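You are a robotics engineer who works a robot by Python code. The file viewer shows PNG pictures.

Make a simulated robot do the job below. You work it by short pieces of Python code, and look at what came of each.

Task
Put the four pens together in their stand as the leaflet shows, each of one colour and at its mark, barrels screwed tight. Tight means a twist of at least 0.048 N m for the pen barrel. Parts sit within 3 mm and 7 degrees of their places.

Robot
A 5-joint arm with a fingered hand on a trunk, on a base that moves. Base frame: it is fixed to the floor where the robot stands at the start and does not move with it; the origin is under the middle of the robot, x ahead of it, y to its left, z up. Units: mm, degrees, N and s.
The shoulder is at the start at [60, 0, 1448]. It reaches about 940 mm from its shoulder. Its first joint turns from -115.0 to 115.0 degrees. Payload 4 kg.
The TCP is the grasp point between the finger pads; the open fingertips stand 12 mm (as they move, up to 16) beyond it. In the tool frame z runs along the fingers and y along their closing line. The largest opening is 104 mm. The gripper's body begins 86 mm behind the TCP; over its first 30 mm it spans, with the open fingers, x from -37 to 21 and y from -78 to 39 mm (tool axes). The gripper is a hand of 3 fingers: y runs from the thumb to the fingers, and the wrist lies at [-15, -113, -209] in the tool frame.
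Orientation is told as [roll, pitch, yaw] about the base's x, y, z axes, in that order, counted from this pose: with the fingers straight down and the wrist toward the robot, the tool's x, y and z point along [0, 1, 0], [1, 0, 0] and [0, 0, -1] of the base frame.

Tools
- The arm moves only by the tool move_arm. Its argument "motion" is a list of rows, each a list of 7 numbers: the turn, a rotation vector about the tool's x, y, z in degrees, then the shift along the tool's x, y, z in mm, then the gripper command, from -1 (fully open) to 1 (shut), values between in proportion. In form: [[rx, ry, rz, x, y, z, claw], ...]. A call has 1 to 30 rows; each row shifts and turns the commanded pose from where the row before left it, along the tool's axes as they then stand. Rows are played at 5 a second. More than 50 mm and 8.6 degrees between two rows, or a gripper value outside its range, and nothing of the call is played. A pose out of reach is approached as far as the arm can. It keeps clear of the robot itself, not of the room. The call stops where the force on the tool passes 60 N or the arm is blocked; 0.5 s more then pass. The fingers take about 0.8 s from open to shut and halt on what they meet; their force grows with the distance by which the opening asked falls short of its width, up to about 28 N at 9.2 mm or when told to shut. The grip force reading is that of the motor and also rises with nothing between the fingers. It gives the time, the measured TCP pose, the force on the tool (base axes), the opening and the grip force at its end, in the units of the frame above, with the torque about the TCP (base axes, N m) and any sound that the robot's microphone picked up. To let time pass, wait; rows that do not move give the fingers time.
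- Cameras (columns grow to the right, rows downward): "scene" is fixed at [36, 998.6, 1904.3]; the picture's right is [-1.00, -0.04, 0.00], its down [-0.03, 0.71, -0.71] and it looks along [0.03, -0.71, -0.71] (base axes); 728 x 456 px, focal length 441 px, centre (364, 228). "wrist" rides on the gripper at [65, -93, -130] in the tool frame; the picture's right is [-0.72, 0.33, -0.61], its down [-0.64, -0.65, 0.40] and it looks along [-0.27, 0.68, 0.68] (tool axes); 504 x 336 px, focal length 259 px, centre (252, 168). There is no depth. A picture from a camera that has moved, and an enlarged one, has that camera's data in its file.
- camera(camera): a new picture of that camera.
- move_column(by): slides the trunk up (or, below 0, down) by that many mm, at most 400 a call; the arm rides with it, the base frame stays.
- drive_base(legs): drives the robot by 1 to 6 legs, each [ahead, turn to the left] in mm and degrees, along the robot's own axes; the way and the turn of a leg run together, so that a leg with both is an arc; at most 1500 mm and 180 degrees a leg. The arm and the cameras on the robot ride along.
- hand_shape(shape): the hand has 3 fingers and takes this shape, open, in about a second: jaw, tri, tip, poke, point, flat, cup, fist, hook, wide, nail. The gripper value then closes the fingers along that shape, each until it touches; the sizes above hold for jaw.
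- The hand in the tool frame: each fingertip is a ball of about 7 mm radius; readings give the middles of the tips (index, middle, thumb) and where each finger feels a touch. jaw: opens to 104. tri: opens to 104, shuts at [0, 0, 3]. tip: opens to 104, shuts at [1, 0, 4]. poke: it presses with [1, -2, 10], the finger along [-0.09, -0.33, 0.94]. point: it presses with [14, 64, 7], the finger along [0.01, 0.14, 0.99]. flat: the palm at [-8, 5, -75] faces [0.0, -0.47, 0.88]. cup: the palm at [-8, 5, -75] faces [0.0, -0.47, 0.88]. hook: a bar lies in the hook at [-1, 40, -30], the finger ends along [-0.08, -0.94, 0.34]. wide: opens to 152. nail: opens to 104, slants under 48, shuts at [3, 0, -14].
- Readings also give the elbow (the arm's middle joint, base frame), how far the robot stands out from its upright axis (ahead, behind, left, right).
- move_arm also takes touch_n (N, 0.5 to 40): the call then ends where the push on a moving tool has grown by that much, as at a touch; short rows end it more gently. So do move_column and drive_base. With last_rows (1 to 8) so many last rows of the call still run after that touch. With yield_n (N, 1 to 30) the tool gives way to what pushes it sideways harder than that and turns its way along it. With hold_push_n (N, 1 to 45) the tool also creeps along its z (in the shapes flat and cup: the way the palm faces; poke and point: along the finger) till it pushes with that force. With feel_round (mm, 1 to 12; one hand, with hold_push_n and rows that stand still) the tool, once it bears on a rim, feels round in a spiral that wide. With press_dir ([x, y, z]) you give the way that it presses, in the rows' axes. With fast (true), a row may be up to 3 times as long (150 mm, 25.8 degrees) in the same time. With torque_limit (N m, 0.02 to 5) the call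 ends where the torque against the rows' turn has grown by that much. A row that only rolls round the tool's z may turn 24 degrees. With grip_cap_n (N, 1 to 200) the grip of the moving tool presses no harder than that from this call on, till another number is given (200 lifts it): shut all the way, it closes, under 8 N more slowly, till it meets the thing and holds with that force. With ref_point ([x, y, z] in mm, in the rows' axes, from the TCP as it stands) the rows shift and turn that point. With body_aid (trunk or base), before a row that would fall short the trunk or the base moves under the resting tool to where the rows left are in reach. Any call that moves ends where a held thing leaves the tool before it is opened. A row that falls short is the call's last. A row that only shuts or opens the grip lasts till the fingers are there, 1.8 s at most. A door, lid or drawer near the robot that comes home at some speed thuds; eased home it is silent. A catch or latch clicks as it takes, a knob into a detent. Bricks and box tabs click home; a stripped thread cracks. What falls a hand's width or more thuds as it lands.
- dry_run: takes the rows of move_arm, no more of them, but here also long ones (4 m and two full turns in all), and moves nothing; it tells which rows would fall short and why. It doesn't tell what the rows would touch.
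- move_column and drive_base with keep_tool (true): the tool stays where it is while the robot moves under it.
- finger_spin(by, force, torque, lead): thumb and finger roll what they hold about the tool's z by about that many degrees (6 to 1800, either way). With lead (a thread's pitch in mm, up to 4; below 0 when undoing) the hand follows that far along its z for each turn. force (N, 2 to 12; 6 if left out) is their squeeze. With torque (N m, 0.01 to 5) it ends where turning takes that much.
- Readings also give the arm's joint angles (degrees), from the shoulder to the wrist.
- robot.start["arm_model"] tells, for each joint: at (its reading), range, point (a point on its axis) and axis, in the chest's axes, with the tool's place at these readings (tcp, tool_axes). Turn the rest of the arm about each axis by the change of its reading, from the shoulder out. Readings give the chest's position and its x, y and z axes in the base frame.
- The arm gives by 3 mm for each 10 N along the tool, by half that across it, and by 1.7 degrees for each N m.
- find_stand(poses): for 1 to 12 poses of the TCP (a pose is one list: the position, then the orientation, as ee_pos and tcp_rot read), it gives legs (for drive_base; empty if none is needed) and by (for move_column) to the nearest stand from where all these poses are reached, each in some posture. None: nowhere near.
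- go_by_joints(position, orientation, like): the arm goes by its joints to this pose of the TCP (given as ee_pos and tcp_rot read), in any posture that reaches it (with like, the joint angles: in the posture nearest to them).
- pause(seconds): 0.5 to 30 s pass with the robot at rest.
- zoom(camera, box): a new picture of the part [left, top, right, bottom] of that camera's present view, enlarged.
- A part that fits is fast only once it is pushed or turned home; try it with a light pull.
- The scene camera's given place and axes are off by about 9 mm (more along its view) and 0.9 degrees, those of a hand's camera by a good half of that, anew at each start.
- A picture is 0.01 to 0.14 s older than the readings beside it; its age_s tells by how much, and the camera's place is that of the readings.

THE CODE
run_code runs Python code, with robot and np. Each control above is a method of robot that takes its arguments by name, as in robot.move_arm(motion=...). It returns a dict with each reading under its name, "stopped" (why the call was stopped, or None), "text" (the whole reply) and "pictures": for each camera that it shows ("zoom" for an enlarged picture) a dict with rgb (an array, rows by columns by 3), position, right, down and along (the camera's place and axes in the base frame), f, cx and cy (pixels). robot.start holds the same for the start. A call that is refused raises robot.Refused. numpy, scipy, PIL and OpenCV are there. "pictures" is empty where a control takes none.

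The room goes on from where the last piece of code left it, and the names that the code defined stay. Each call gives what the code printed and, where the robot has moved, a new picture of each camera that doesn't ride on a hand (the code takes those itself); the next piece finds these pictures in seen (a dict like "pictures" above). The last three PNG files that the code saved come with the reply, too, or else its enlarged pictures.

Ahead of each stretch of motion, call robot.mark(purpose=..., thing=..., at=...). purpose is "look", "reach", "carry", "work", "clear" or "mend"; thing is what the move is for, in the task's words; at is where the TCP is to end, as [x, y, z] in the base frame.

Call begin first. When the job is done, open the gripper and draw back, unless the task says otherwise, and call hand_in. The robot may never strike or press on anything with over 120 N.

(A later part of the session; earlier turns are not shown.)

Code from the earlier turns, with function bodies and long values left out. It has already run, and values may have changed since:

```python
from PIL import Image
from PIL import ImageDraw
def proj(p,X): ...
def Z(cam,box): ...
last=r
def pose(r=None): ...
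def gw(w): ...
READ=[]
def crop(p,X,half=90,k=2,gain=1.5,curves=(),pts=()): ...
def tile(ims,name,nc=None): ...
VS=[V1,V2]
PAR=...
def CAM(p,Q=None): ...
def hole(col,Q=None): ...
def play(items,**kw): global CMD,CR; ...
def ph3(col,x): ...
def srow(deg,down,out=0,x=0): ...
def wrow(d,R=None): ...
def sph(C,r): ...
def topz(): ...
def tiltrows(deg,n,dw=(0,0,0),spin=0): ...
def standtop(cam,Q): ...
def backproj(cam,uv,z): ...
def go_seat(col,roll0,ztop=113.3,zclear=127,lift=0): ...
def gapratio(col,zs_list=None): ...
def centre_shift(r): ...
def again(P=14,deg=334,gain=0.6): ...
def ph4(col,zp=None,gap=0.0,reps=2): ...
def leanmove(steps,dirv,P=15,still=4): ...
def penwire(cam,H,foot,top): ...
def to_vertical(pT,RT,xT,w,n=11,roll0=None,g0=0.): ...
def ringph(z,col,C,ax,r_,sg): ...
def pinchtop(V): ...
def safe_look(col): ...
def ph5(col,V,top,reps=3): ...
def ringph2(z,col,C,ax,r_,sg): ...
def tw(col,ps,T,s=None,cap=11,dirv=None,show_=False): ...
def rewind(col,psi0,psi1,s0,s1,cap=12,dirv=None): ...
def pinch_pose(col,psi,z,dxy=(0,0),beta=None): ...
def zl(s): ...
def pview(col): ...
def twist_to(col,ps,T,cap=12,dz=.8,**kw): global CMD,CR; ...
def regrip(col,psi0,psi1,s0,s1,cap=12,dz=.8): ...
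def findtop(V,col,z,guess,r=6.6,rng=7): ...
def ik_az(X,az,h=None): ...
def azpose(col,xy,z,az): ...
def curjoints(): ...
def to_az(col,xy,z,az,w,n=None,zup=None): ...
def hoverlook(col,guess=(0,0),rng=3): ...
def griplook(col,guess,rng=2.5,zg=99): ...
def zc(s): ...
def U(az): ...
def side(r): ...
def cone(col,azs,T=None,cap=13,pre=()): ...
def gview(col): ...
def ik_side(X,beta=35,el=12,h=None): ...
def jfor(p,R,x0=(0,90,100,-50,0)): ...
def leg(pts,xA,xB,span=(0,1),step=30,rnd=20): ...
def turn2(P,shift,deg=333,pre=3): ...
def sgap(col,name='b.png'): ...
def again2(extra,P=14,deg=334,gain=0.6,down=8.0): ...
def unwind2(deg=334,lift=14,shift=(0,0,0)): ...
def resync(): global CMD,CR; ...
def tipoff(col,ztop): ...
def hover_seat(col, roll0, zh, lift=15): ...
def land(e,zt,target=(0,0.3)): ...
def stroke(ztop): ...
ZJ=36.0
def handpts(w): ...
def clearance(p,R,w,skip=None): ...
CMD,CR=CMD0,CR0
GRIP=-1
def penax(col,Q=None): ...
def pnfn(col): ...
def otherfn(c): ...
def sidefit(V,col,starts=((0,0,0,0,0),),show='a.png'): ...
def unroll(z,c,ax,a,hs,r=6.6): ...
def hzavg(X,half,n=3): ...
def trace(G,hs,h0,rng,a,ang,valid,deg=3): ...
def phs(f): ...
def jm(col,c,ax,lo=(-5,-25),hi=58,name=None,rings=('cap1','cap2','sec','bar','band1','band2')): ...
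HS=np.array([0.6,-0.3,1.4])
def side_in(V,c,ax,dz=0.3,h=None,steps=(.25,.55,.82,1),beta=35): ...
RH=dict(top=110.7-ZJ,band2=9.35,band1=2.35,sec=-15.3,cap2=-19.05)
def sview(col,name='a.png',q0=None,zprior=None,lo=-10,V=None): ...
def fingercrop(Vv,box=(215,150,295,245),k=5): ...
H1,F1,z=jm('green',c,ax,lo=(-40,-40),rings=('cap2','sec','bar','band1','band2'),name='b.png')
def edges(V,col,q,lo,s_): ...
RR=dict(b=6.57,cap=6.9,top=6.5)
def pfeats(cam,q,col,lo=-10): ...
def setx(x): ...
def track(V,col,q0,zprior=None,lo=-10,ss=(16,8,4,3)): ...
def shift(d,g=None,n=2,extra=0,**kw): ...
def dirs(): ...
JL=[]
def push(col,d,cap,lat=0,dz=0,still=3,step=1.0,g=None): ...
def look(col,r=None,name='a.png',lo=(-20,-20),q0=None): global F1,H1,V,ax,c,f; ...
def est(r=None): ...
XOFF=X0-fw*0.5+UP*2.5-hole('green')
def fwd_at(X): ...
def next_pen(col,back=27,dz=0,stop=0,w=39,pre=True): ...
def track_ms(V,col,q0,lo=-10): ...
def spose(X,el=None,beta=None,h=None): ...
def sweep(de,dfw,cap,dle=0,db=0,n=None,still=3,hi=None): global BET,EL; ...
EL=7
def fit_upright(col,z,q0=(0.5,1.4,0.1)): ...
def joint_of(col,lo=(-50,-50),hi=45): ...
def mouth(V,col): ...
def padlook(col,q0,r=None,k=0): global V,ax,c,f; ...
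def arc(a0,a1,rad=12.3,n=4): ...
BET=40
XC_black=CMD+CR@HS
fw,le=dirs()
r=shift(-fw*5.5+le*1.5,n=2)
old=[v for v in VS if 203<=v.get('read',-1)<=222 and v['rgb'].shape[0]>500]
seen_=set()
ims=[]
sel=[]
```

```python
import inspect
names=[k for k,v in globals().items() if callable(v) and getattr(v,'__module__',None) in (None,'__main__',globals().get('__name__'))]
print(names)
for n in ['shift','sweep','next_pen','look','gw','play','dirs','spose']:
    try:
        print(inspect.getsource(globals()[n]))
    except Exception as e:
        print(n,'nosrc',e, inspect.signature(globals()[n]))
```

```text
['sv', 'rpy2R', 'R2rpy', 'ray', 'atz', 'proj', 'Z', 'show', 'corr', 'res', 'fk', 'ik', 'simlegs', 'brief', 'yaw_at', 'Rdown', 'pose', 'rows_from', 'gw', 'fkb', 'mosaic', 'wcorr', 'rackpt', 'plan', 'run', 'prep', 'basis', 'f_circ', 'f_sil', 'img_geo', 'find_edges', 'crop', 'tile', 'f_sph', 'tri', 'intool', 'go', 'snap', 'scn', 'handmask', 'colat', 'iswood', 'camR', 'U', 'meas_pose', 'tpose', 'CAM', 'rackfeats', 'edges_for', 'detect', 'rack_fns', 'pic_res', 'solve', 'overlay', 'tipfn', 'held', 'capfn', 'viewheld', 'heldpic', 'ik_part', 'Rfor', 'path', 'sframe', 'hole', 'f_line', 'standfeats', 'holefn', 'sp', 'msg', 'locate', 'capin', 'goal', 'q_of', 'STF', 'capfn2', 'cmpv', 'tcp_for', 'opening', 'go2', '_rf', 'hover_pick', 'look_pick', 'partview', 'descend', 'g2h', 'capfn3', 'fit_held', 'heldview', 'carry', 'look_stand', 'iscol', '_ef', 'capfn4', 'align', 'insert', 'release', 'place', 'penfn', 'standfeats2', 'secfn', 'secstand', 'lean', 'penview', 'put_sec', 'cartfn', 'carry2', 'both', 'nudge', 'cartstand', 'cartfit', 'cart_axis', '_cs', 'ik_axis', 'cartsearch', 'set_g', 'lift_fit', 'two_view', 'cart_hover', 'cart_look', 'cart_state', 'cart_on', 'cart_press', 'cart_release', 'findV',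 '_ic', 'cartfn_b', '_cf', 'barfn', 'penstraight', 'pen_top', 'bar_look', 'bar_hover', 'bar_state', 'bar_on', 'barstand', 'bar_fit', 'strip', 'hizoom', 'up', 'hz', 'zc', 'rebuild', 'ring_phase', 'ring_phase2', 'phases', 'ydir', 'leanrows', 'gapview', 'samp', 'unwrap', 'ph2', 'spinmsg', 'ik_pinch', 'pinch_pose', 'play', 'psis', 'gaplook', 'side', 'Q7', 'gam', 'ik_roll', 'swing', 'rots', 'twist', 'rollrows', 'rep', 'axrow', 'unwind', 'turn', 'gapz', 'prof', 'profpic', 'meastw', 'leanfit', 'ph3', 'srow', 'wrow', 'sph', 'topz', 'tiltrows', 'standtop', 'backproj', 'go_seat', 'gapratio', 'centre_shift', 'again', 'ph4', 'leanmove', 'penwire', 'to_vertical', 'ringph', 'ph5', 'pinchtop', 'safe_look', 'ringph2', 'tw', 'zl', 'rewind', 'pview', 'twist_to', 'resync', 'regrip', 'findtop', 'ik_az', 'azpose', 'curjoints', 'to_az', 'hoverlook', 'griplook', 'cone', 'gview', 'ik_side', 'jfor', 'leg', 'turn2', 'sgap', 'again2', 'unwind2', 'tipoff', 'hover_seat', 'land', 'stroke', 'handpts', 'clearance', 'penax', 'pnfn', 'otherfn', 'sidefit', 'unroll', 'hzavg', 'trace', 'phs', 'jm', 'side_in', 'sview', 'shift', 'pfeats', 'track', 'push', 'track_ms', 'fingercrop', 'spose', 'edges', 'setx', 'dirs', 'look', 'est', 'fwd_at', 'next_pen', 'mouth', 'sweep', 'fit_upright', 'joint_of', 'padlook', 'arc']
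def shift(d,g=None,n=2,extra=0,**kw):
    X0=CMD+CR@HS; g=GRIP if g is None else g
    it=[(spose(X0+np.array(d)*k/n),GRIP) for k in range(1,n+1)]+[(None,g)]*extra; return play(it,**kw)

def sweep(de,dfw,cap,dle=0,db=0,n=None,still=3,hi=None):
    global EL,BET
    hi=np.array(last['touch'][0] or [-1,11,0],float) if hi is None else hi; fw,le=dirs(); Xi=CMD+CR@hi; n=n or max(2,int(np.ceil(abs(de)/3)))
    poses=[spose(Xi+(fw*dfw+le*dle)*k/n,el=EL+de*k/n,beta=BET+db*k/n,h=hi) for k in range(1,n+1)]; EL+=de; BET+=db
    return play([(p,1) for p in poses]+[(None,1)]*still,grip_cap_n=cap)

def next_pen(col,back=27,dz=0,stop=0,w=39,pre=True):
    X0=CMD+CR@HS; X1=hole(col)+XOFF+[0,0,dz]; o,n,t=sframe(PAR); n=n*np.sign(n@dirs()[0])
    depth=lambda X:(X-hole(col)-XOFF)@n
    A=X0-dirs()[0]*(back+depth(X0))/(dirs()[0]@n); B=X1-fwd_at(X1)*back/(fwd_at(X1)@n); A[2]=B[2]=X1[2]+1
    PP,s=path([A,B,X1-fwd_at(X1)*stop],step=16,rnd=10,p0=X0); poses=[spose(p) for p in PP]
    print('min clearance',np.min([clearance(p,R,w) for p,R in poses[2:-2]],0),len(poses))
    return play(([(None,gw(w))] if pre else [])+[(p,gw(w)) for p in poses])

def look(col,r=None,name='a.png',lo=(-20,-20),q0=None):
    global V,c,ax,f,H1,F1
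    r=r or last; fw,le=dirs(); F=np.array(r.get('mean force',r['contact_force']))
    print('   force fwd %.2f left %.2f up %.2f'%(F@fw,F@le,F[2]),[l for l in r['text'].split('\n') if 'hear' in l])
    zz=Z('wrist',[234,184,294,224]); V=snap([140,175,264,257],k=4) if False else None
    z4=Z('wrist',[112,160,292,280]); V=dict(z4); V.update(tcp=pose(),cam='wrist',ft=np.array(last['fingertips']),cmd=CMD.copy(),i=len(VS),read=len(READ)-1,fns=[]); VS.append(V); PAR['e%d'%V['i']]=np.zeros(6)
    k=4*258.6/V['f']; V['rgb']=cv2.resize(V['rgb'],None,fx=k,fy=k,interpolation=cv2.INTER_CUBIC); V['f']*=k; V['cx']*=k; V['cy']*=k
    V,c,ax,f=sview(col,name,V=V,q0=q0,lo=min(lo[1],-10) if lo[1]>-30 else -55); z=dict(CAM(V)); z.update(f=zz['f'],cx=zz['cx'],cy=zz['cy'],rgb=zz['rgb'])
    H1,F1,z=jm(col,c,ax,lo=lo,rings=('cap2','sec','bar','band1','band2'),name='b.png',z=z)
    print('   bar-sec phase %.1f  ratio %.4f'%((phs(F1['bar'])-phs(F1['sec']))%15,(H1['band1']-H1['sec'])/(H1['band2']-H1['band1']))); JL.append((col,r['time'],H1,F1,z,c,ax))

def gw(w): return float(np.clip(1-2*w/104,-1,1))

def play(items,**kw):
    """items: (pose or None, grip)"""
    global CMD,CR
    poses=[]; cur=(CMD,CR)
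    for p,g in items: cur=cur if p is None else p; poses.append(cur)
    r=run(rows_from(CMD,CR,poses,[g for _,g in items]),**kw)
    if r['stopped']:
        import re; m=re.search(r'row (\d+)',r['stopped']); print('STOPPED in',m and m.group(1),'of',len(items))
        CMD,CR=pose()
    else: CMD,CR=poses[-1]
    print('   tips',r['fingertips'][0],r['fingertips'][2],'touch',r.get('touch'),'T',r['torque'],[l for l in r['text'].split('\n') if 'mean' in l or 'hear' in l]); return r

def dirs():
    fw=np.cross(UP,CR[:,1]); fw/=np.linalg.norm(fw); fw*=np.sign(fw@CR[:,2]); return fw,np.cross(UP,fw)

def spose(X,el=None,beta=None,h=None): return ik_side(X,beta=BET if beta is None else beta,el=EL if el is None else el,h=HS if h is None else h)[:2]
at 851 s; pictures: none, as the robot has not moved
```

```python
for j in JL:
    col,t,H,F=j[:4]
    try:
        print(col,'%.0f'%t,'bar-sec %.3f'%(H['bar']-H['sec']),'band1-sec %.3f'%(H['band1']-H['sec']),'b2-b1 %.3f'%(H['band2']-H['band1']),'sec-cap %.3f'%(H['sec']-H['cap2']),'phase %.1f'%((phs(F['bar'])-phs(F['sec']))%15), 'sec-cap ph %.1f'%((phs(F['sec'])-phs(F['cap2']))%15))
    except Exception as e: print(col,t,e)
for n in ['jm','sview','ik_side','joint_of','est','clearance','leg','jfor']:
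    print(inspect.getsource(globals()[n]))
```

```text
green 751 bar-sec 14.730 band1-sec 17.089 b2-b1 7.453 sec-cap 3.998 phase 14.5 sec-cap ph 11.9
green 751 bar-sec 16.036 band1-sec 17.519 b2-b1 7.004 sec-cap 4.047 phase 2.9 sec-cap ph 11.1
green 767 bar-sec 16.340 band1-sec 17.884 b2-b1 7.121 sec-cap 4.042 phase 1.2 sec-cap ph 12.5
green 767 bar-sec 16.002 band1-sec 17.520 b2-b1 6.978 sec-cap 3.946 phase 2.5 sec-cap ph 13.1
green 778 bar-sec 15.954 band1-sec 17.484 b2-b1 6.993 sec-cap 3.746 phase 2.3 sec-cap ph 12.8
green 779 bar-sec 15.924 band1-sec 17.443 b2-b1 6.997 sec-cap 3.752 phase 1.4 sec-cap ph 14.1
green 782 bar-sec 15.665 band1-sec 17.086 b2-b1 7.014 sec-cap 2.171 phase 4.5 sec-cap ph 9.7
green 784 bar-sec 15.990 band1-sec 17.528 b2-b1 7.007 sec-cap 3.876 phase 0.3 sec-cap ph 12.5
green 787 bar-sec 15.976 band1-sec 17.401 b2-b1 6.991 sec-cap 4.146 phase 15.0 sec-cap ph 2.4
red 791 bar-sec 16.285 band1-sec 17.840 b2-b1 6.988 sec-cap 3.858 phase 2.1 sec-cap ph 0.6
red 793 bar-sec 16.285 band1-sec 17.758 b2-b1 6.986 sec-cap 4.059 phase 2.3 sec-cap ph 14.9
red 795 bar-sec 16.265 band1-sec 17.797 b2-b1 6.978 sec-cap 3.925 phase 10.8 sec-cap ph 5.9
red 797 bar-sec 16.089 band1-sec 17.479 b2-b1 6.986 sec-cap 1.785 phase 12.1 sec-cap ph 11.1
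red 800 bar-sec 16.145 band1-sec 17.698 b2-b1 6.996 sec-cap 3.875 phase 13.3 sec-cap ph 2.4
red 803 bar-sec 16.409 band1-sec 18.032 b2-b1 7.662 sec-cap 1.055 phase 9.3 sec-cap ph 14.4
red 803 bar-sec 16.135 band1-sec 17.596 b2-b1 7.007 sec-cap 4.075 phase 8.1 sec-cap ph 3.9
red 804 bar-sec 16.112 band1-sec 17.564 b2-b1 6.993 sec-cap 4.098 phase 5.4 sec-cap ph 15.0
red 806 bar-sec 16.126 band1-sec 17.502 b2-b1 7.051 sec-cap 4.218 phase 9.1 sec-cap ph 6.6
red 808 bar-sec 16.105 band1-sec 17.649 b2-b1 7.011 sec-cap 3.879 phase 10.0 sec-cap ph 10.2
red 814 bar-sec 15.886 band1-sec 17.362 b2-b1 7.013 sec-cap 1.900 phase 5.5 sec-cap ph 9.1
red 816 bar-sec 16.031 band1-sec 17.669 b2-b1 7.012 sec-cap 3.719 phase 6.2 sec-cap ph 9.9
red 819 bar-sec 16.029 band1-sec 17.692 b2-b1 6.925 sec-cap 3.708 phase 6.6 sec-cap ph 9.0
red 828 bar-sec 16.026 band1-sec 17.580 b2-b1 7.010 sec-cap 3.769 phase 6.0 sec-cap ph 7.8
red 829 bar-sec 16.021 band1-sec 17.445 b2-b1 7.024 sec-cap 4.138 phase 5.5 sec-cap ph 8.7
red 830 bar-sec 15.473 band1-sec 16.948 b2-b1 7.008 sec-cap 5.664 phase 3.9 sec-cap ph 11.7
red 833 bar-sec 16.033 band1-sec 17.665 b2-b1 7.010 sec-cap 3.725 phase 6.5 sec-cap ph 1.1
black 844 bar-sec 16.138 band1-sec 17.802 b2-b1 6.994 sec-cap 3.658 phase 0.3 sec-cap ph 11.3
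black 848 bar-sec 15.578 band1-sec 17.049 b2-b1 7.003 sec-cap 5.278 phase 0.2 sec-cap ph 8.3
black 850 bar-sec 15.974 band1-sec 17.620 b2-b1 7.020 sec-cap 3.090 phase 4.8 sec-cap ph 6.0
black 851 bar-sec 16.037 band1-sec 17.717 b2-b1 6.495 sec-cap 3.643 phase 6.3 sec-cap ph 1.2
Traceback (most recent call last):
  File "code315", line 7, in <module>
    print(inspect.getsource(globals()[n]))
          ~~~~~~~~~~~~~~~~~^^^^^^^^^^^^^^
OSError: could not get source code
at 851 s; pictures: none, as the robot has not moved
```

```python
import linecache
for i,r_ in enumerate(READ):
    if r_['time']>=750:
        F=np.array(r_.get('mean force',r_['contact_force']))
        print(i,r_['time'],'op',r_.get('opening',r_.get('gripper_opening')),'gf',r_['finger_force'],'F',np.round(F,1),'touch',r_.get('touch'))
print(last.keys())
```

```text
281 750.8 op None gf 12.1 F [ 0.7 -2.6  0.7] touch [[-1.2, 12.3, 2.8], None, [3.8, -11.8, -1.9]]
282 766.8 op None gf 12.1 F [-2.  -1.6  0. ] touch [[-1.8, 11.7, 2.2], None, [4.2, -12.1, -3.5]]
283 778.1 op None gf 18.4 F [-0.4 -0.2  1.4] touch [[0.0, 10.2, -0.1], None, [3.5, -11.1, -4.6]]
284 779.4 op None gf 23.8 F [0.6 0.9 1. ] touch [[-0.8, 9.1, -2.2], None, [2.7, -10.2, -6.2]]
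285 781.5 op None gf 23.6 F [1.4 2.5 1.5] touch [[0.1, 3.4, -5.7], None, [3.3, -12.1, -18.4]]
286 784.3 op None gf 0.0 F [ 0.3 -0.6  1.3] touch None
287 786.8 op None gf 27.1 F [ 2.8 -2.8  0.3] touch [[1.3, 4.0, 1.0], None, [-3.5, -7.2, -4.4]]
288 790.7 op None gf 0.0 F [ 0.3 -0.5 -0.2] touch None
289 792.9 op None gf 12.2 F [ 0.2 -1.7  0.2] touch [[-2.2, 13.8, 3.4], None, [2.3, -11.1, -5.4]]
290 795.1 op None gf 12.4 F [-0.9  0.5  0.1] touch [[-1.4, 12.7, 1.6], None, [3.4, -9.9, -4.8]]
291 796.8 op None gf 17.9 F [4.  3.8 0.8] touch [[-0.9, 7.8, -6.2], None, [1.0, -12.1, -13.7]]
292 799.7 op None gf 0.1 F [-0.1 -0.5 -0.1] touch None
293 801.6 op None gf 12.1 F [ 0.  -1.5 -0.2] touch [[-1.6, 11.7, 3.0], None, [1.6, -12.4, -4.4]]
294 802.2 op None gf 17.5 F [ 0.1 -2.8  0.1] touch [[-1.4, 11.1, 3.0], None, [1.4, -11.0, -1.7]]
295 802.9 op None gf 24.0 F [ 1.4 -3.   0.2] touch [[-1.4, 10.4, 3.3], None, [0.5, -10.9, -3.3]]
296 804.2 op None gf 23.4 F [2.2 0.3 0. ] touch [[-1.5, 9.4, 0.8], None, [0.6, -11.1, -6.3]]
297 805.5 op None gf 23.9 F [6.1 5.9 0.3] touch [[0.2, 4.7, -5.0], None, [-0.8, -11.5, -11.9]]
298 807.8 op None gf 0.0 F [-0.3 -0.5  0.5] touch None
299 810.5 op None gf 11.8 F [ 1.5 -1.6  1. ] touch [[-1.5, 10.1, -0.5], None, [2.9, -12.1, -3.6]]
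300 811.6 op None gf 12.6 F [-0.2 -2.   0.5] touch [[-1.1, 10.5, -1.7], None, [2.9, -10.8, -4.8]]
301 812.4 op None gf 16.9 F [-0.5 -3.9  0. ] touch [[-0.6, 11.3, -5.2], None, [4.1, -8.7, -8.8]]
302 813.7 op None gf 22.0 F [ 0.6 -3.8  0.5] touch [[0.4, 8.2, -7.2], None, [2.1, -7.7, -10.4]]
303 815.5 op None gf 0.2 F [ 0.  -0.5 -1.1] touch None
304 817.8 op None gf 12.3 F [-0.6 -1.8  0.2] touch [[-1.8, 12.7, 4.2], None, [3.2, -9.7, 1.9]]
305 818.4 op None gf 18.0 F [-0.6 -2.2 -0.3] touch [[-1.2, 11.6, 4.4], None, [2.0, -8.1, 1.9]]
306 819.2 op None gf 22.7 F [-1.  -3.1  0.2] touch [[0.4, 10.9, 4.6], None, [1.7, -6.9, 2.2]]
307 825.3 op None gf 11.8 F [-0.4 -3.1 -1. ] touch [[-1.8, 13.3, 1.5], None, [4.0, -10.3, -1.9]]
308 826.8 op None gf 18.2 F [ 0.2 -3.6  0. ] touch [[-2.1, 13.4, 1.4], None, [2.6, -8.4, -4.2]]
309 827.5 op None gf 23.2 F [-0.1 -4.7  0.4] touch [[-2.2, 12.9, 0.3], None, [2.6, -8.8, -3.9]]
310 828.8 op None gf 26.2 F [-0.5 -4.  -0.4] touch [[-2.3, 12.5, -0.3], None, [2.5, -9.7, -7.6]]
311 830.5 op None gf 25.8 F [2.3 4.2 0.2] touch [[0.2, 6.3, -6.4], None, [1.7, -8.3, -10.5]]
312 832.7 op None gf 0.0 F [-0.4  0.4  0.3] touch None
313 835.4 op None gf 0.1 F [0.1 0.1 0.3] touch None
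314 837.8 op None gf 0.2 F [-0.4 -2.8  0.7] touch [[-4.2, 24.2, 2.3], None, None]
315 839.9 op None gf 0.1 F [ 0.3 -6.8  1.8] touch [[-3.9, 24.0, 2.8], None, None]
316 842.4 op None gf 0.1 F [ 0.8 -1.   1. ] touch [[-5.0, 27.3, 11.0], None, None]
317 844.1 op None gf 0.0 F [-0.3 -0.5 -0.3] touch None
318 846.0 op None gf 12.1 F [ 0.9 -2.1 -0.7] touch [[-1.8, 8.5, 0.2], None, [2.1, -11.3, -4.0]]
319 846.9 op None gf 18.1 F [ 3.7 -1.8  1.6] touch [[2.3, 6.5, -6.1], None, [1.9, -6.8, -9.0]]
320 847.6 op None gf 24.0 F [ 8.6 -3.   2.9] touch [[1.6, 6.2, -6.2], None, [1.7, -6.3, -8.9]]
321 850.1 op None gf 0.1 F [1.1 0.2 0.6] touch None
322 851.0 op None gf 0.1 F [ 0.4  0.3 -0.2] touch None
dict_keys(['stopped', 'text', 'time', 'ee_pos', 'tcp_rot', 'contact_force', 'torque', 'gripper_width', 'finger_force', 'shape', 'fingertips', 'joint angles', 'elbow', "joints allow a turn about the tool's z of", 'trunk travel left (down, up)', 'robot x, y, heading', 'stands out', 'chest position', 'chest axes', 'pictures'])
at 851 s; pictures: none, as the robot has not moved
```

```python
print(RH,RR,ZJ,BET,EL,HS)
import re
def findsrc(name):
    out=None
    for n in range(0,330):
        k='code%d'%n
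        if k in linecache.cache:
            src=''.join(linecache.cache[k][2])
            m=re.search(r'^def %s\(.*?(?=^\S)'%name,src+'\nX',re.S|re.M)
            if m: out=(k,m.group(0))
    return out
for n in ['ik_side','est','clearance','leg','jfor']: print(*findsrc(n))
full=robot.camera(camera='wrist')['pictures']['wrist']; Image.fromarray(np.clip(full['rgb']*1.4,0,255).astype(np.uint8)).resize((1008,672)).save('a.png')
z=Z('scene',[200,150,290,210]); Image.fromarray(z['rgb']).save('b.png')
```

```text
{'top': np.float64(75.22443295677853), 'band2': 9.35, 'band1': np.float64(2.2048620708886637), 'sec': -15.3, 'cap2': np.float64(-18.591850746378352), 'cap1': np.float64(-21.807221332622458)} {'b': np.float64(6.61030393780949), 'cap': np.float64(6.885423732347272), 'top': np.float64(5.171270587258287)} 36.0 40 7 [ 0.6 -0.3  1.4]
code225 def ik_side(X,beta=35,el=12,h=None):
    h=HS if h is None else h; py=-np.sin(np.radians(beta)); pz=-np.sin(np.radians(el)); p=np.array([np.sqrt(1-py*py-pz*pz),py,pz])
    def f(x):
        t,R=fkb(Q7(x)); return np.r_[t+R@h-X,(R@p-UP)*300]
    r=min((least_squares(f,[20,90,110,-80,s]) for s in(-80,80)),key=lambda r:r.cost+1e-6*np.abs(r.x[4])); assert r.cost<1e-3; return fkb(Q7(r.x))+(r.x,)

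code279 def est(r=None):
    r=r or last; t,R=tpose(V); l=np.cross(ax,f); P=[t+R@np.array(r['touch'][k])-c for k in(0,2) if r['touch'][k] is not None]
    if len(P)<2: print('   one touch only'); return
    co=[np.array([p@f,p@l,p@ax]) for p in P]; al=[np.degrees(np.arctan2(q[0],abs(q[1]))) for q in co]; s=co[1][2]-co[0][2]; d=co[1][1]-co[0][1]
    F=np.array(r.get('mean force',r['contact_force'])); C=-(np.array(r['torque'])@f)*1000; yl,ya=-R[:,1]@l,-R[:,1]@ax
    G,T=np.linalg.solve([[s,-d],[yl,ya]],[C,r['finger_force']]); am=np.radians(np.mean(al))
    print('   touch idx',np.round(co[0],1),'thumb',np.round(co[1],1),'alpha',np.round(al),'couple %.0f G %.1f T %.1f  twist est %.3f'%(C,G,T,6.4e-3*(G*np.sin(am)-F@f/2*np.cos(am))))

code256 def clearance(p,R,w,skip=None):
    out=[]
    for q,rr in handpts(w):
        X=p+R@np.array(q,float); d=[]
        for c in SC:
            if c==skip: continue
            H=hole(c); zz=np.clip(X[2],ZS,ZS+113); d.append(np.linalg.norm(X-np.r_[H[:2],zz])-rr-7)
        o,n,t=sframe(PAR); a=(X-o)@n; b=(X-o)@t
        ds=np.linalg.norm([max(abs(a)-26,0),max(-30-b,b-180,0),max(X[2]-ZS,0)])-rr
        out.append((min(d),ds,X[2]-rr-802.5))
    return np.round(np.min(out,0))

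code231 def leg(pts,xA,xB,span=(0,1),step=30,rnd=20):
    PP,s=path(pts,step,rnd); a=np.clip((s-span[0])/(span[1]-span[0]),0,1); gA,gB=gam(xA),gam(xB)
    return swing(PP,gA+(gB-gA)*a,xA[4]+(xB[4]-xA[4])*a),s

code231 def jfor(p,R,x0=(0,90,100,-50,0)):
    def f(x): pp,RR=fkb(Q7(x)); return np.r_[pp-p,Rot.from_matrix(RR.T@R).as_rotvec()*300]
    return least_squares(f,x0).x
at 851 s; pictures: a.png, b.png
```

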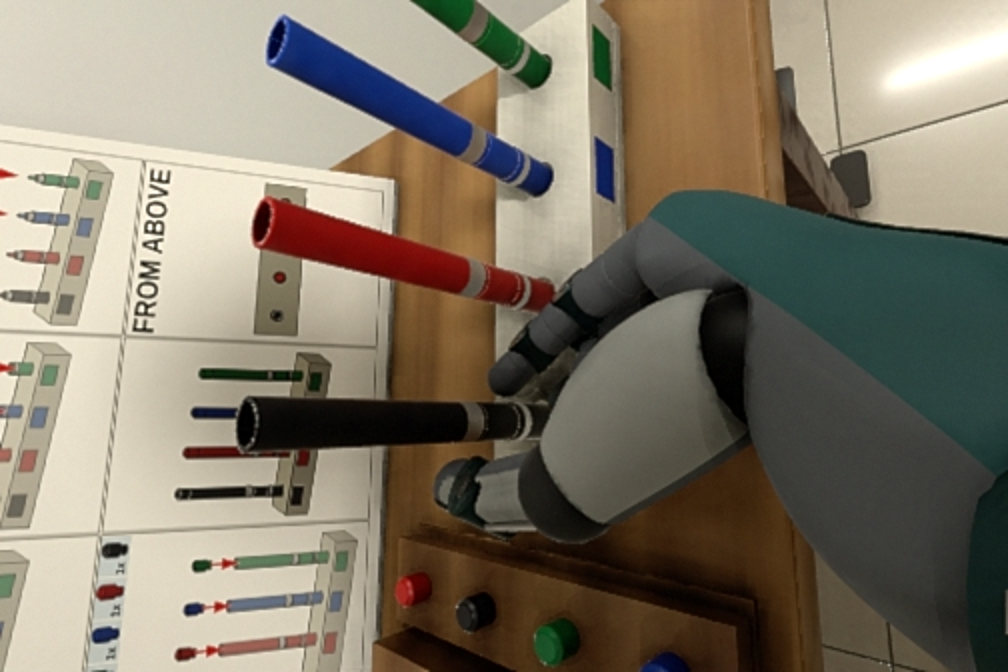

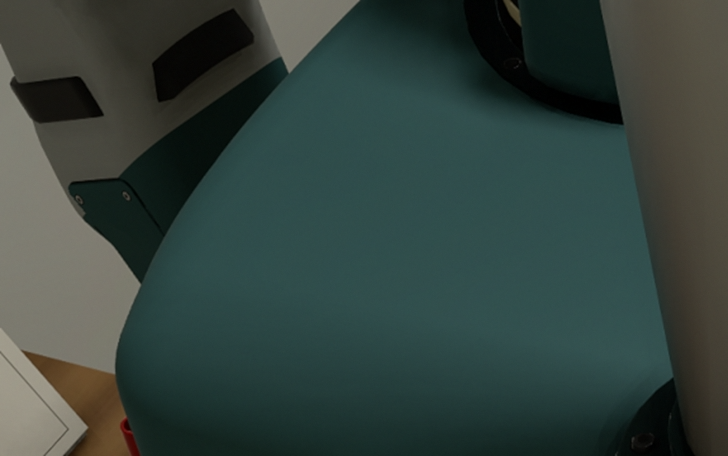

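```python
fw,le=dirs(); X0=CMD+CR@HS; X1=XC_black-fw*0.7
print(X0-hole('black'),X1-hole('black'))
robot.mark(purpose='work',thing='black pen barrel',at=(CMD+(X1-X0)+fw*6).tolist())
BET=43
r=play([(spose(X0+(X1-X0)*k,beta=40+3*k),GRIP) for k in(.5,1)]+[(None,1)],grip_cap_n=12)
r=play([(None,1)]*2,grip_cap_n=18); r=play([(None,1)]*3,grip_cap_n=24)
PAR['pn']=np.r_[np.array([0,.8])-fw[:2]*4.5-le[:2]*1,1.5,-fw[:2]*5.5-le[:2]*3.5]
look('black',r,q0=PAR['pn'],lo=(5,-15)); est()
```

```text
[-4.17  3.73 37.57] [ 0.45  1.73 37.57]
t 853.5 pos [588.9, 27.2, 863.0] rot [80.4, 42.7, -97.6] F [-0.6, -1.5, -0.4] w 17.6 gf 12.3  
   tips [0.6, 14.6, 4.4] [-2.0, -15.5, 2.4] touch [[-2.9, 10.8, 2.9], None, [2.3, -11.8, 2.8]] T [-0.11, 0.0, -0.02] []
t 854.2 pos [589.0, 26.8, 863.3] rot [80.5, 42.7, -97.5] F [-0.3, -3.4, 0.5] w 16.0 gf 18.3  
   tips [1.0, 11.7, 2.6] [-1.2, -14.5, 2.0] touch [[-2.6, 10.0, 2.0], None, [0.7, -10.1, 2.7]] T [-0.17, 0.04, -0.03] ['mean force: [-0.1, -2.35, 0.0]']
t 855.0 pos [589.8, 25.9, 863.8] rot [80.5, 42.7, -97.4] F [0.1, -5.0, 0.1] w 14.3 gf 23.6  
   tips [1.0, 11.7, 2.6] [-1.5, -12.5, 2.3] touch [[-1.5, 8.7, 1.5], None, [0.6, -9.5, 0.3]] T [-0.17, 0.01, -0.01] ['mean force: [0.04, -3.33, 0.22]']
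   force fwd 0.48 left -3.29 up 0.22 []
   pen [-1.55  0.69  2.42 -0.71 -1.85] n 100/144 in tool [ 1.29 -1.97 -0.09] [ 0.75 -0.65 -0.13] 
   index (fwd,left,up) [ 2.6 -9.9 -9.5] thumb [ 1.9 10.1  4.5] pen fwd 0.13 up 2.26 apparent fwd 2.26
   band2 h9.261 a0.024 ph5.8 | band1 h2.238 a0.027 ph5.7 | bar h0.582 a0.032 ph5.2 | sec h-15.447 a0.034 ph14.0 | cap2 h-19.191 a0.036 ph14.1
   bar-sec 16.029  band1-sec 17.685  band2-sec 24.707  band width 7.023
   bar-sec phase 6.2  ratio 2.5182
   touch idx [ 1.1 -6.1 -9.3] thumb [0.3 6.2 4.3] alpha [10.  2.] couple 170 G 22.1 T 10.6  twist est 0.014
at 855 s; pictures: scene, a.png, b.png
```

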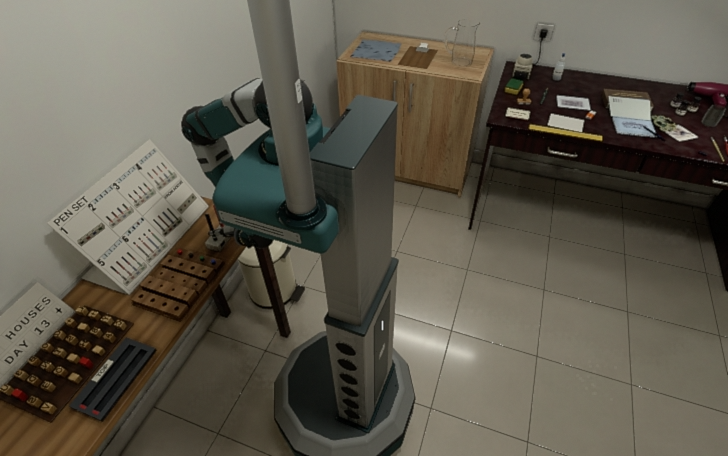

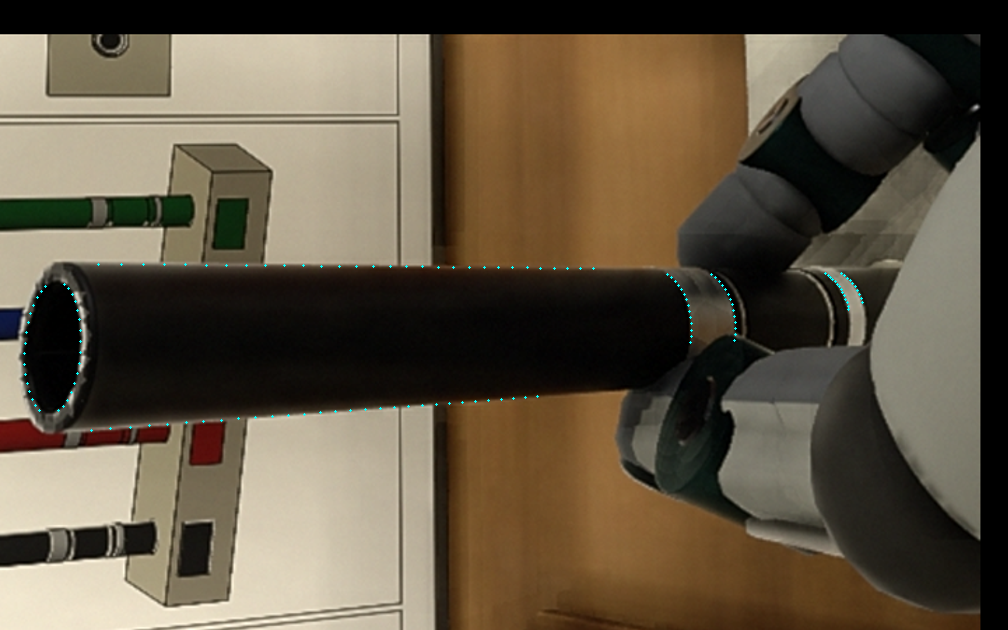

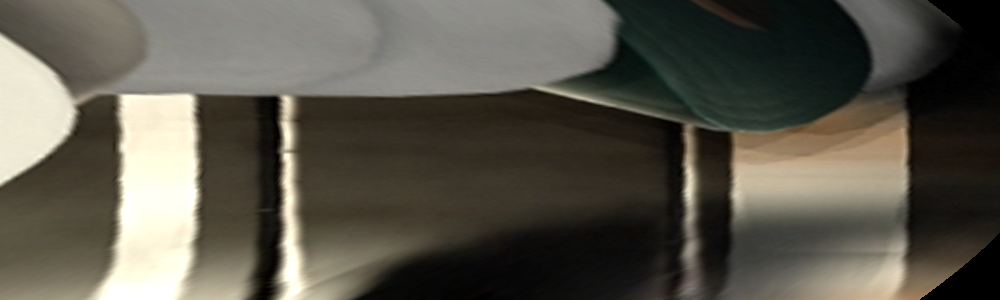

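```python
fw,le=dirs(); r=shift(fw*4+le*0.8,n=4,extra=3,grip_cap_n=26)
look('black',r,q0=PAR['pn']+np.r_[fw[:2]*1.5,0,fw[:2]*1.5],lo=(0,-15)); est()
```

```text
t 856.7 pos [593.0, 26.9, 863.2] rot [80.7, 42.5, -97.1] F [-1.2, -4.1, -0.8] w 13.3 gf 26.1  
   tips [1.7, 11.9, 2.9] [-2.4, -11.8, 1.8] touch [[-0.4, 8.8, 1.8], None, [0.9, -9.2, 2.4]] T [-0.23, 0.03, -0.02] ['mean force: [-0.95, -4.14, -0.17]']
   force fwd -0.41 left -4.23 up -0.17 []
   pen [ 3.52  0.6   2.27  3.8  -2.15] n 108/144 in tool [ 1.54 -1.56  0.41] [ 0.76 -0.65 -0.05] 
   index (fwd,left,up) [  2.5 -10.2  -8.8] thumb [ 1.1 10.4  3.6] pen fwd 0.52 up 2.16 apparent fwd 2.88
   band2 h9.260 a0.020 ph7.8 | band1 h2.246 a0.030 ph7.6 | bar h0.542 a0.026 ph7.5 | sec h-15.482 a0.028 ph1.1 | cap2 h-19.112 a0.024 ph1.1
   bar-sec 16.024  band1-sec 17.728  band2-sec 24.742  band width 7.014
   bar-sec phase 6.4  ratio 2.5276
   touch idx [ 1.2 -6.5 -8.3] thumb [1.9 6.3 4.4] alpha [11. 17.] couple 230 G 26.9 T 8.7  twist est 0.044
at 857 s; pictures: scene, a.png, b.png
```

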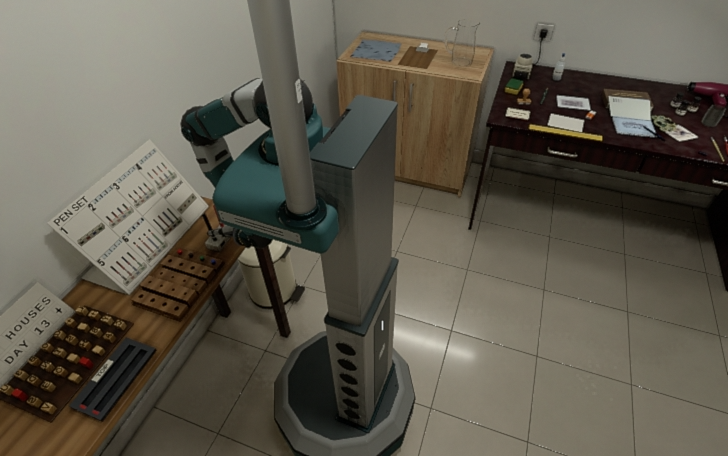

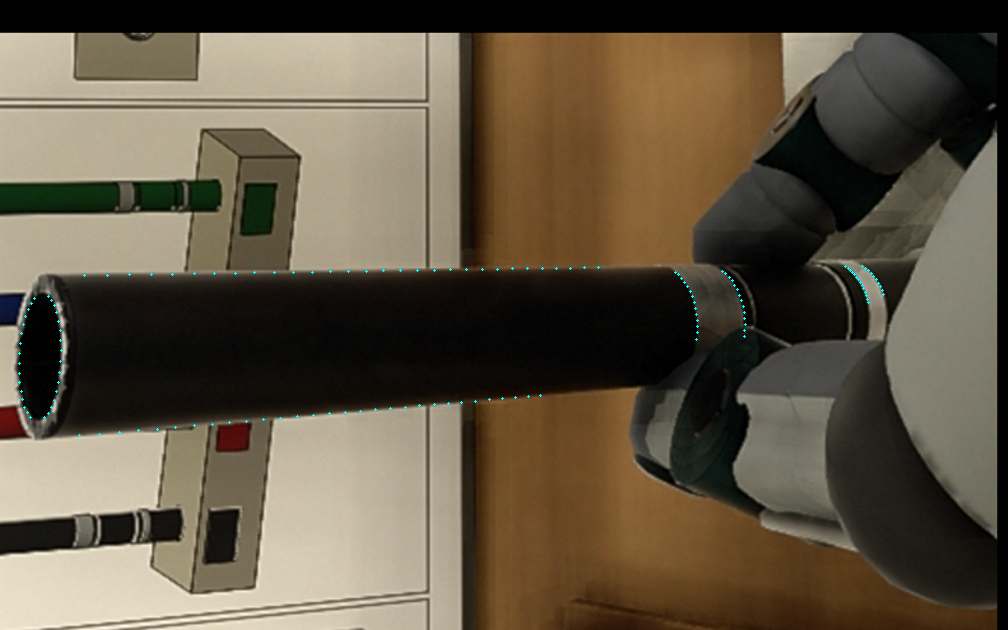

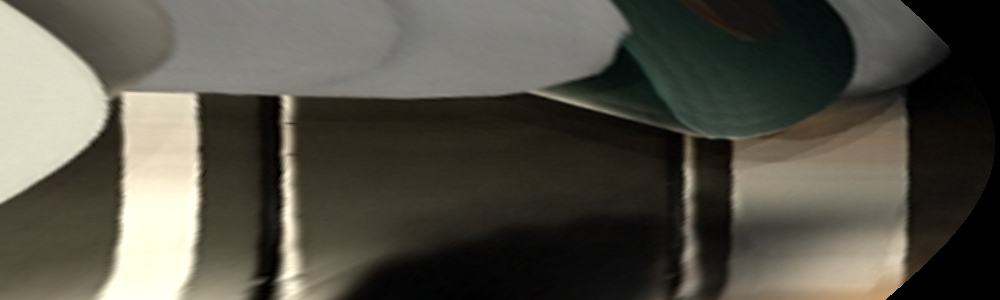

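```python
fw,le=dirs(); r=shift(fw*4+le*0.3,n=4,extra=3,grip_cap_n=26)
look('black',r,q0=PAR['pn']+np.r_[fw[:2]*3.5,0,fw[:2]*3.5],lo=(0,-15)); est()
```

```text
t 858.2 pos [594.8, 27.2, 863.5] rot [80.6, 42.5, -96.9] F [-5.5, -4.0, 0.0] w 12.5 gf 25.7  
   tips [1.7, 11.9, 2.9] [-0.8, -11.1, 1.5] touch [[-0.3, 9.8, 2.3], None, [2.0, -8.7, 1.5]] T [-0.27, 0.03, 0.04] ['mean force: [-4.55, -4.44, 0.04]']
   force fwd -3.97 left -4.97 up 0.04 []
   pen [ 3.52  0.38  2.73  5.12 -3.15] n 108/144 in tool [ 2.19 -1.11 -0.59] [ 0.77 -0.64 -0.03] 
   index (fwd,left,up) [ 3.5 -9.6 -8.8] thumb [2.  9.6 4. ] pen fwd -0.51 up 2.41 apparent fwd 2.24
   band2 h9.263 a0.021 ph6.5 | band1 h2.248 a0.025 ph6.9 | bar h0.531 a0.021 ph6.0 | sec h-15.494 a0.032 ph6.2 | cap2 h-19.113 a0.022 ph6.5
   bar-sec 16.025  band1-sec 17.742  band2-sec 24.757  band width 7.015
   bar-sec phase 14.8  ratio 2.5292
   touch idx [ 2.8 -6.7 -9. ] thumb [2.1 6.  4.6] alpha [23. 19.] couple 273 G 27.1 T 7.6  twist est 0.075
at 858 s; pictures: scene, a.png, b.png
```

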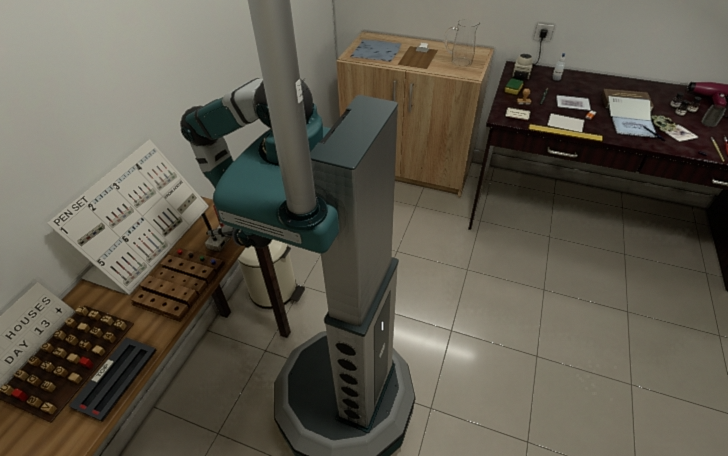

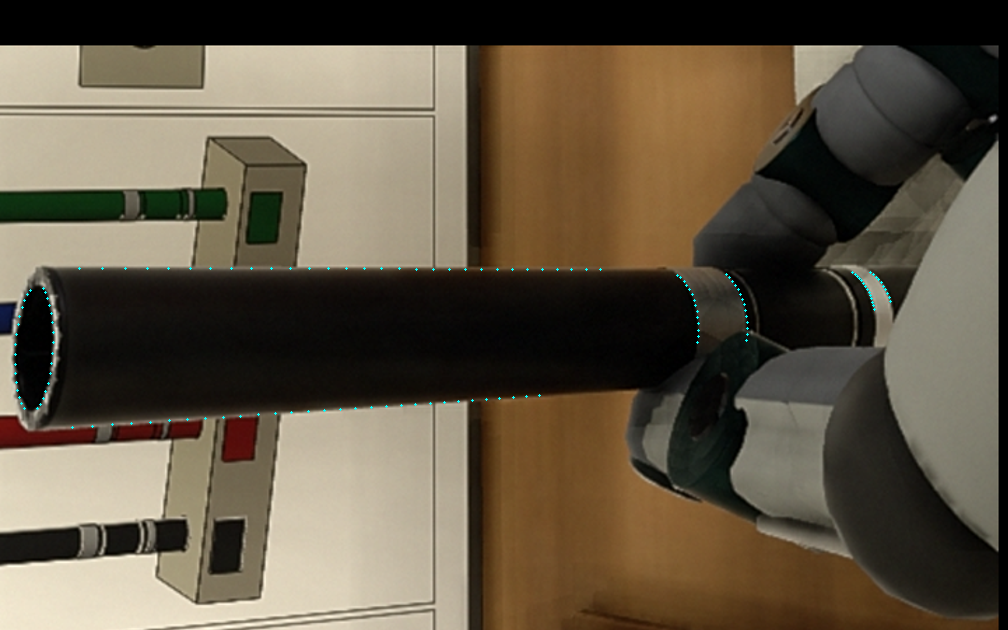

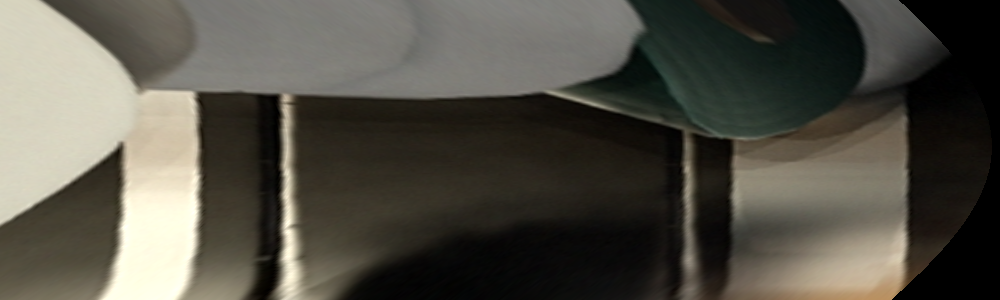

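```python
fw,le=dirs(); r=shift(fw*2.5+le*0.3,n=3,extra=3,grip_cap_n=26)
look('black',r,q0=PAR['pn']+np.r_[fw[:2]*1,0,fw[:2]*1],lo=(0,-15)); est()
```

```text
t 859.5 pos [597.6, 27.0, 863.9] rot [80.6, 42.5, -96.9] F [-6.7, -3.7, 0.3] w 12.6 gf 26.6  
   tips [1.7, 11.9, 2.9] [-0.4, -12.5, 1.7] touch [[0.0, 9.3, 2.3], None, [3.0, -7.8, 0.3]] T [-0.3, 0.0, 0.01] ['mean force: [-6.34, -3.86, 0.19]']
   force fwd -5.83 left -4.59 up 0.19 []
   pen [ 5.03 -0.93  2.72  5.24 -3.35] n 106/144 in tool [ 2.35 -0.85 -1.78] [ 0.77 -0.64 -0.03] 
   index (fwd,left,up) [ 4.7 -9.3 -8.7] thumb [ 3.4 10.8  5.2] pen fwd -1.70 up 2.40 apparent fwd 1.03
   band2 h9.266 a0.022 ph1.9 | band1 h2.251 a0.024 ph1.9 | bar h0.534 a0.024 ph1.4 | sec h-15.472 a0.033 ph8.7 | cap2 h-19.093 a0.021 ph6.8
   bar-sec 16.006  band1-sec 17.723  band2-sec 24.737  band width 7.015
   bar-sec phase 7.7  ratio 2.5266
   touch idx [ 4.  -6.2 -8.4] thumb [2.1 5.  4.9] alpha [33. 23.] couple 299 G 28.6 T 7.1  twist est 0.103
at 860 s; pictures: scene, a.png, b.png
```

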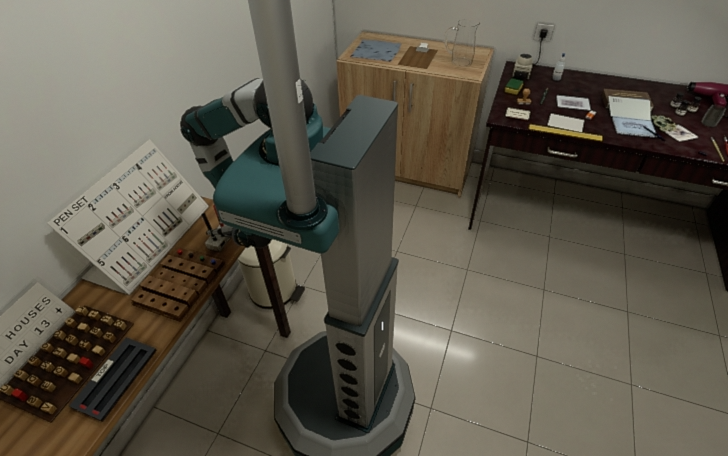

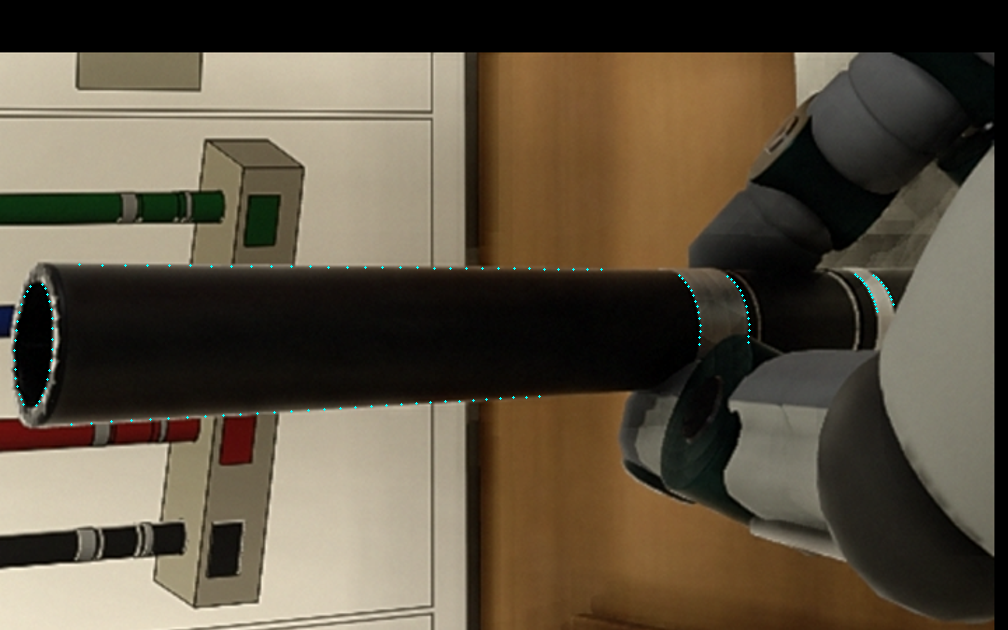

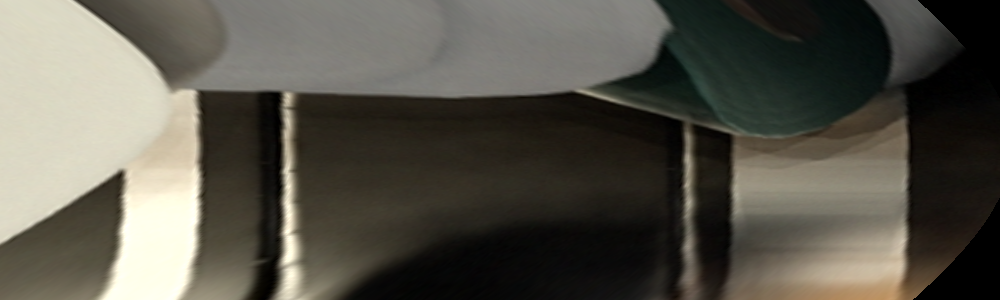

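```python
fw,le=dirs(); X0=CMD+CR@HS
robot.mark(purpose='clear',thing='black pen barrel',at=(CMD-fw*15).tolist())
r=play([(None,gw(37))]+[(spose(X0-fw*d-le*d/15*1.0),gw(37)) for d in(4,10,15)])
look('black',r,q0=[0,1.0,0,0,0],lo=(-40,-40)); print(XC_black-hole('black'), pose()[0]-CMD)
```

```text
t 862.5 pos [584.0, 28.4, 862.0] rot [80.4, 42.8, -97.8] F [-0.5, 0.3, 0.3] w 36.9 gf 0.0  
   tips [-0.4, 26.4, 3.6] [-1.0, -27.2, 3.3] touch None T [-0.02, 0.0, 0.01] []
   force fwd -0.54 left 0.23 up 0.30 []
   pen [-0.99  1.54 -0.03  0.08 -0.1 ] n 122/156 in tool [ 1.76 -0.66  5.81] [ 0.72 -0.68 -0.12] 
   index (fwd,left,up) [ -2.5 -18.7 -19.6] thumb [-2.9 21.1 16.3] pen fwd 6.02 up 1.03 apparent fwd 7.04
   band2 h8.864 a0.007 ph2.9 | band1 h2.237 a0.023 ph1.1 | bar h0.565 a0.027 ph0.8 | sec h-15.439 a0.031 ph8.0 | cap2 h-19.100 a0.015 ph4.4
   bar-sec 16.005  band1-sec 17.677  band2-sec 24.303  band width 6.627
   bar-sec phase 7.8  ratio 2.6675
[ 1.14  1.65 37.57] [-1.67 -0.23 -2.65]
at 862 s; pictures: scene, a.png, b.png
```

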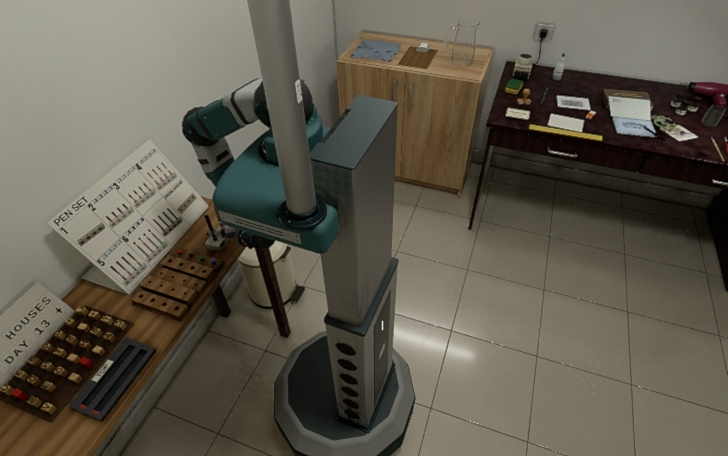

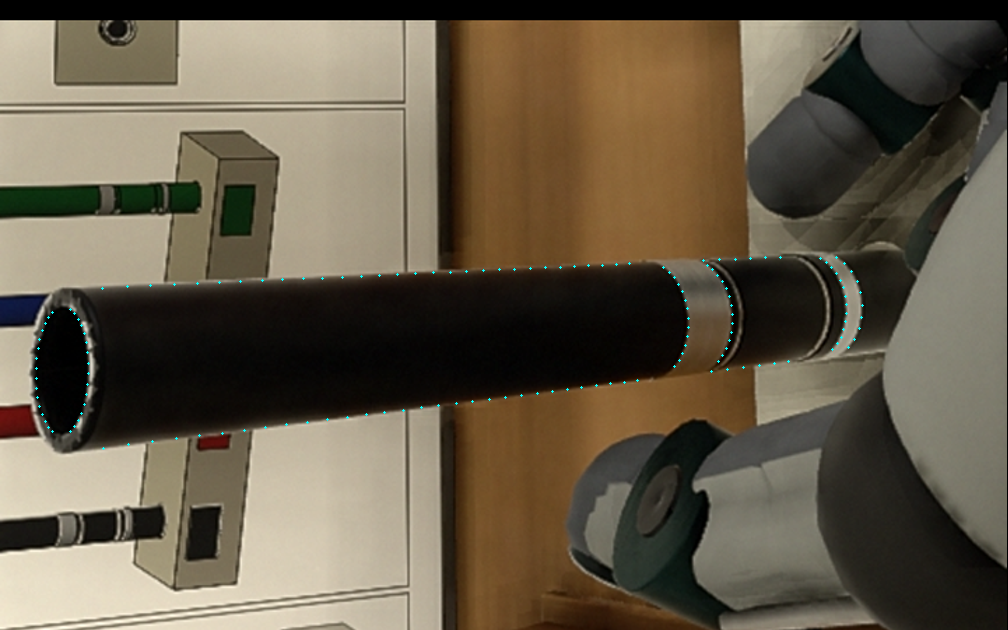

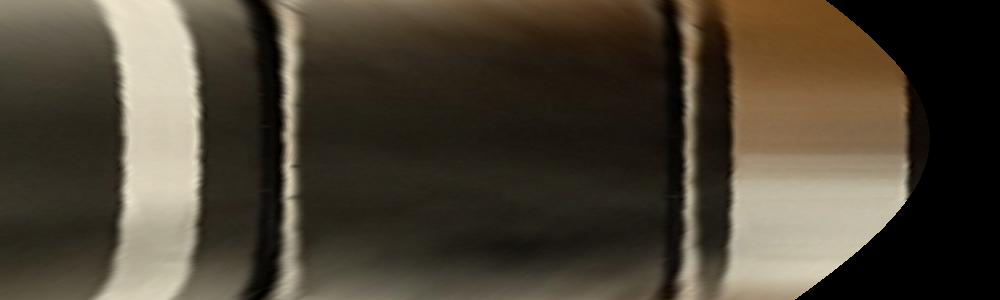

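```python
robot.mark(purpose='reach',thing='red pen barrel',at=spose(hole('red')+XOFF)[0].tolist())
r=next_pen('red',dz=-0.5,stop=2,w=35,pre=False)
look('red',r,q0=[0,1.9,0,0,0],lo=(-40,-40)); print(pose()[0]-CMD, CMD+CR@HS-hole('red'))
```

```text
min clearance [ 9. 13. 18.] 8
t 864.5 pos [571.3, -18.4, 861.5] rot [80.6, 42.8, -104.4] F [0.0, 0.0, 0.6] w 35.1 gf 0.0  
   tips [0.2, 24.3, 4.6] [-0.5, -26.6, 3.3] touch None T [-0.05, 0.0, -0.01] []
   force fwd 0.00 left 0.00 up 0.60 []
   pen [ 0.64  2.06 -0.67  0.19 -0.05] n 115/156 in tool [ 0.96 -0.92  5.05] [ 0.72 -0.68 -0.12] 
   index (fwd,left,up) [ -0.6 -18.  -17.7] thumb [-2.  19.6 16.6] pen fwd 5.13 up 0.73 apparent fwd 5.86
   band2 h9.140 a0.027 ph15.0 | band1 h2.236 a0.024 ph13.7 | bar h0.575 a0.027 ph13.2 | sec h-15.446 a0.029 ph6.8 | cap2 h-19.107 a0.018 ph5.5
   bar-sec 16.021  band1-sec 17.682  band2-sec 24.586  band width 6.904
   bar-sec phase 6.4  ratio 2.5610
[-0.69  0.68 -3.15] [-2.19  2.24 37.57]
at 864 s; pictures: scene, a.png, b.png
```

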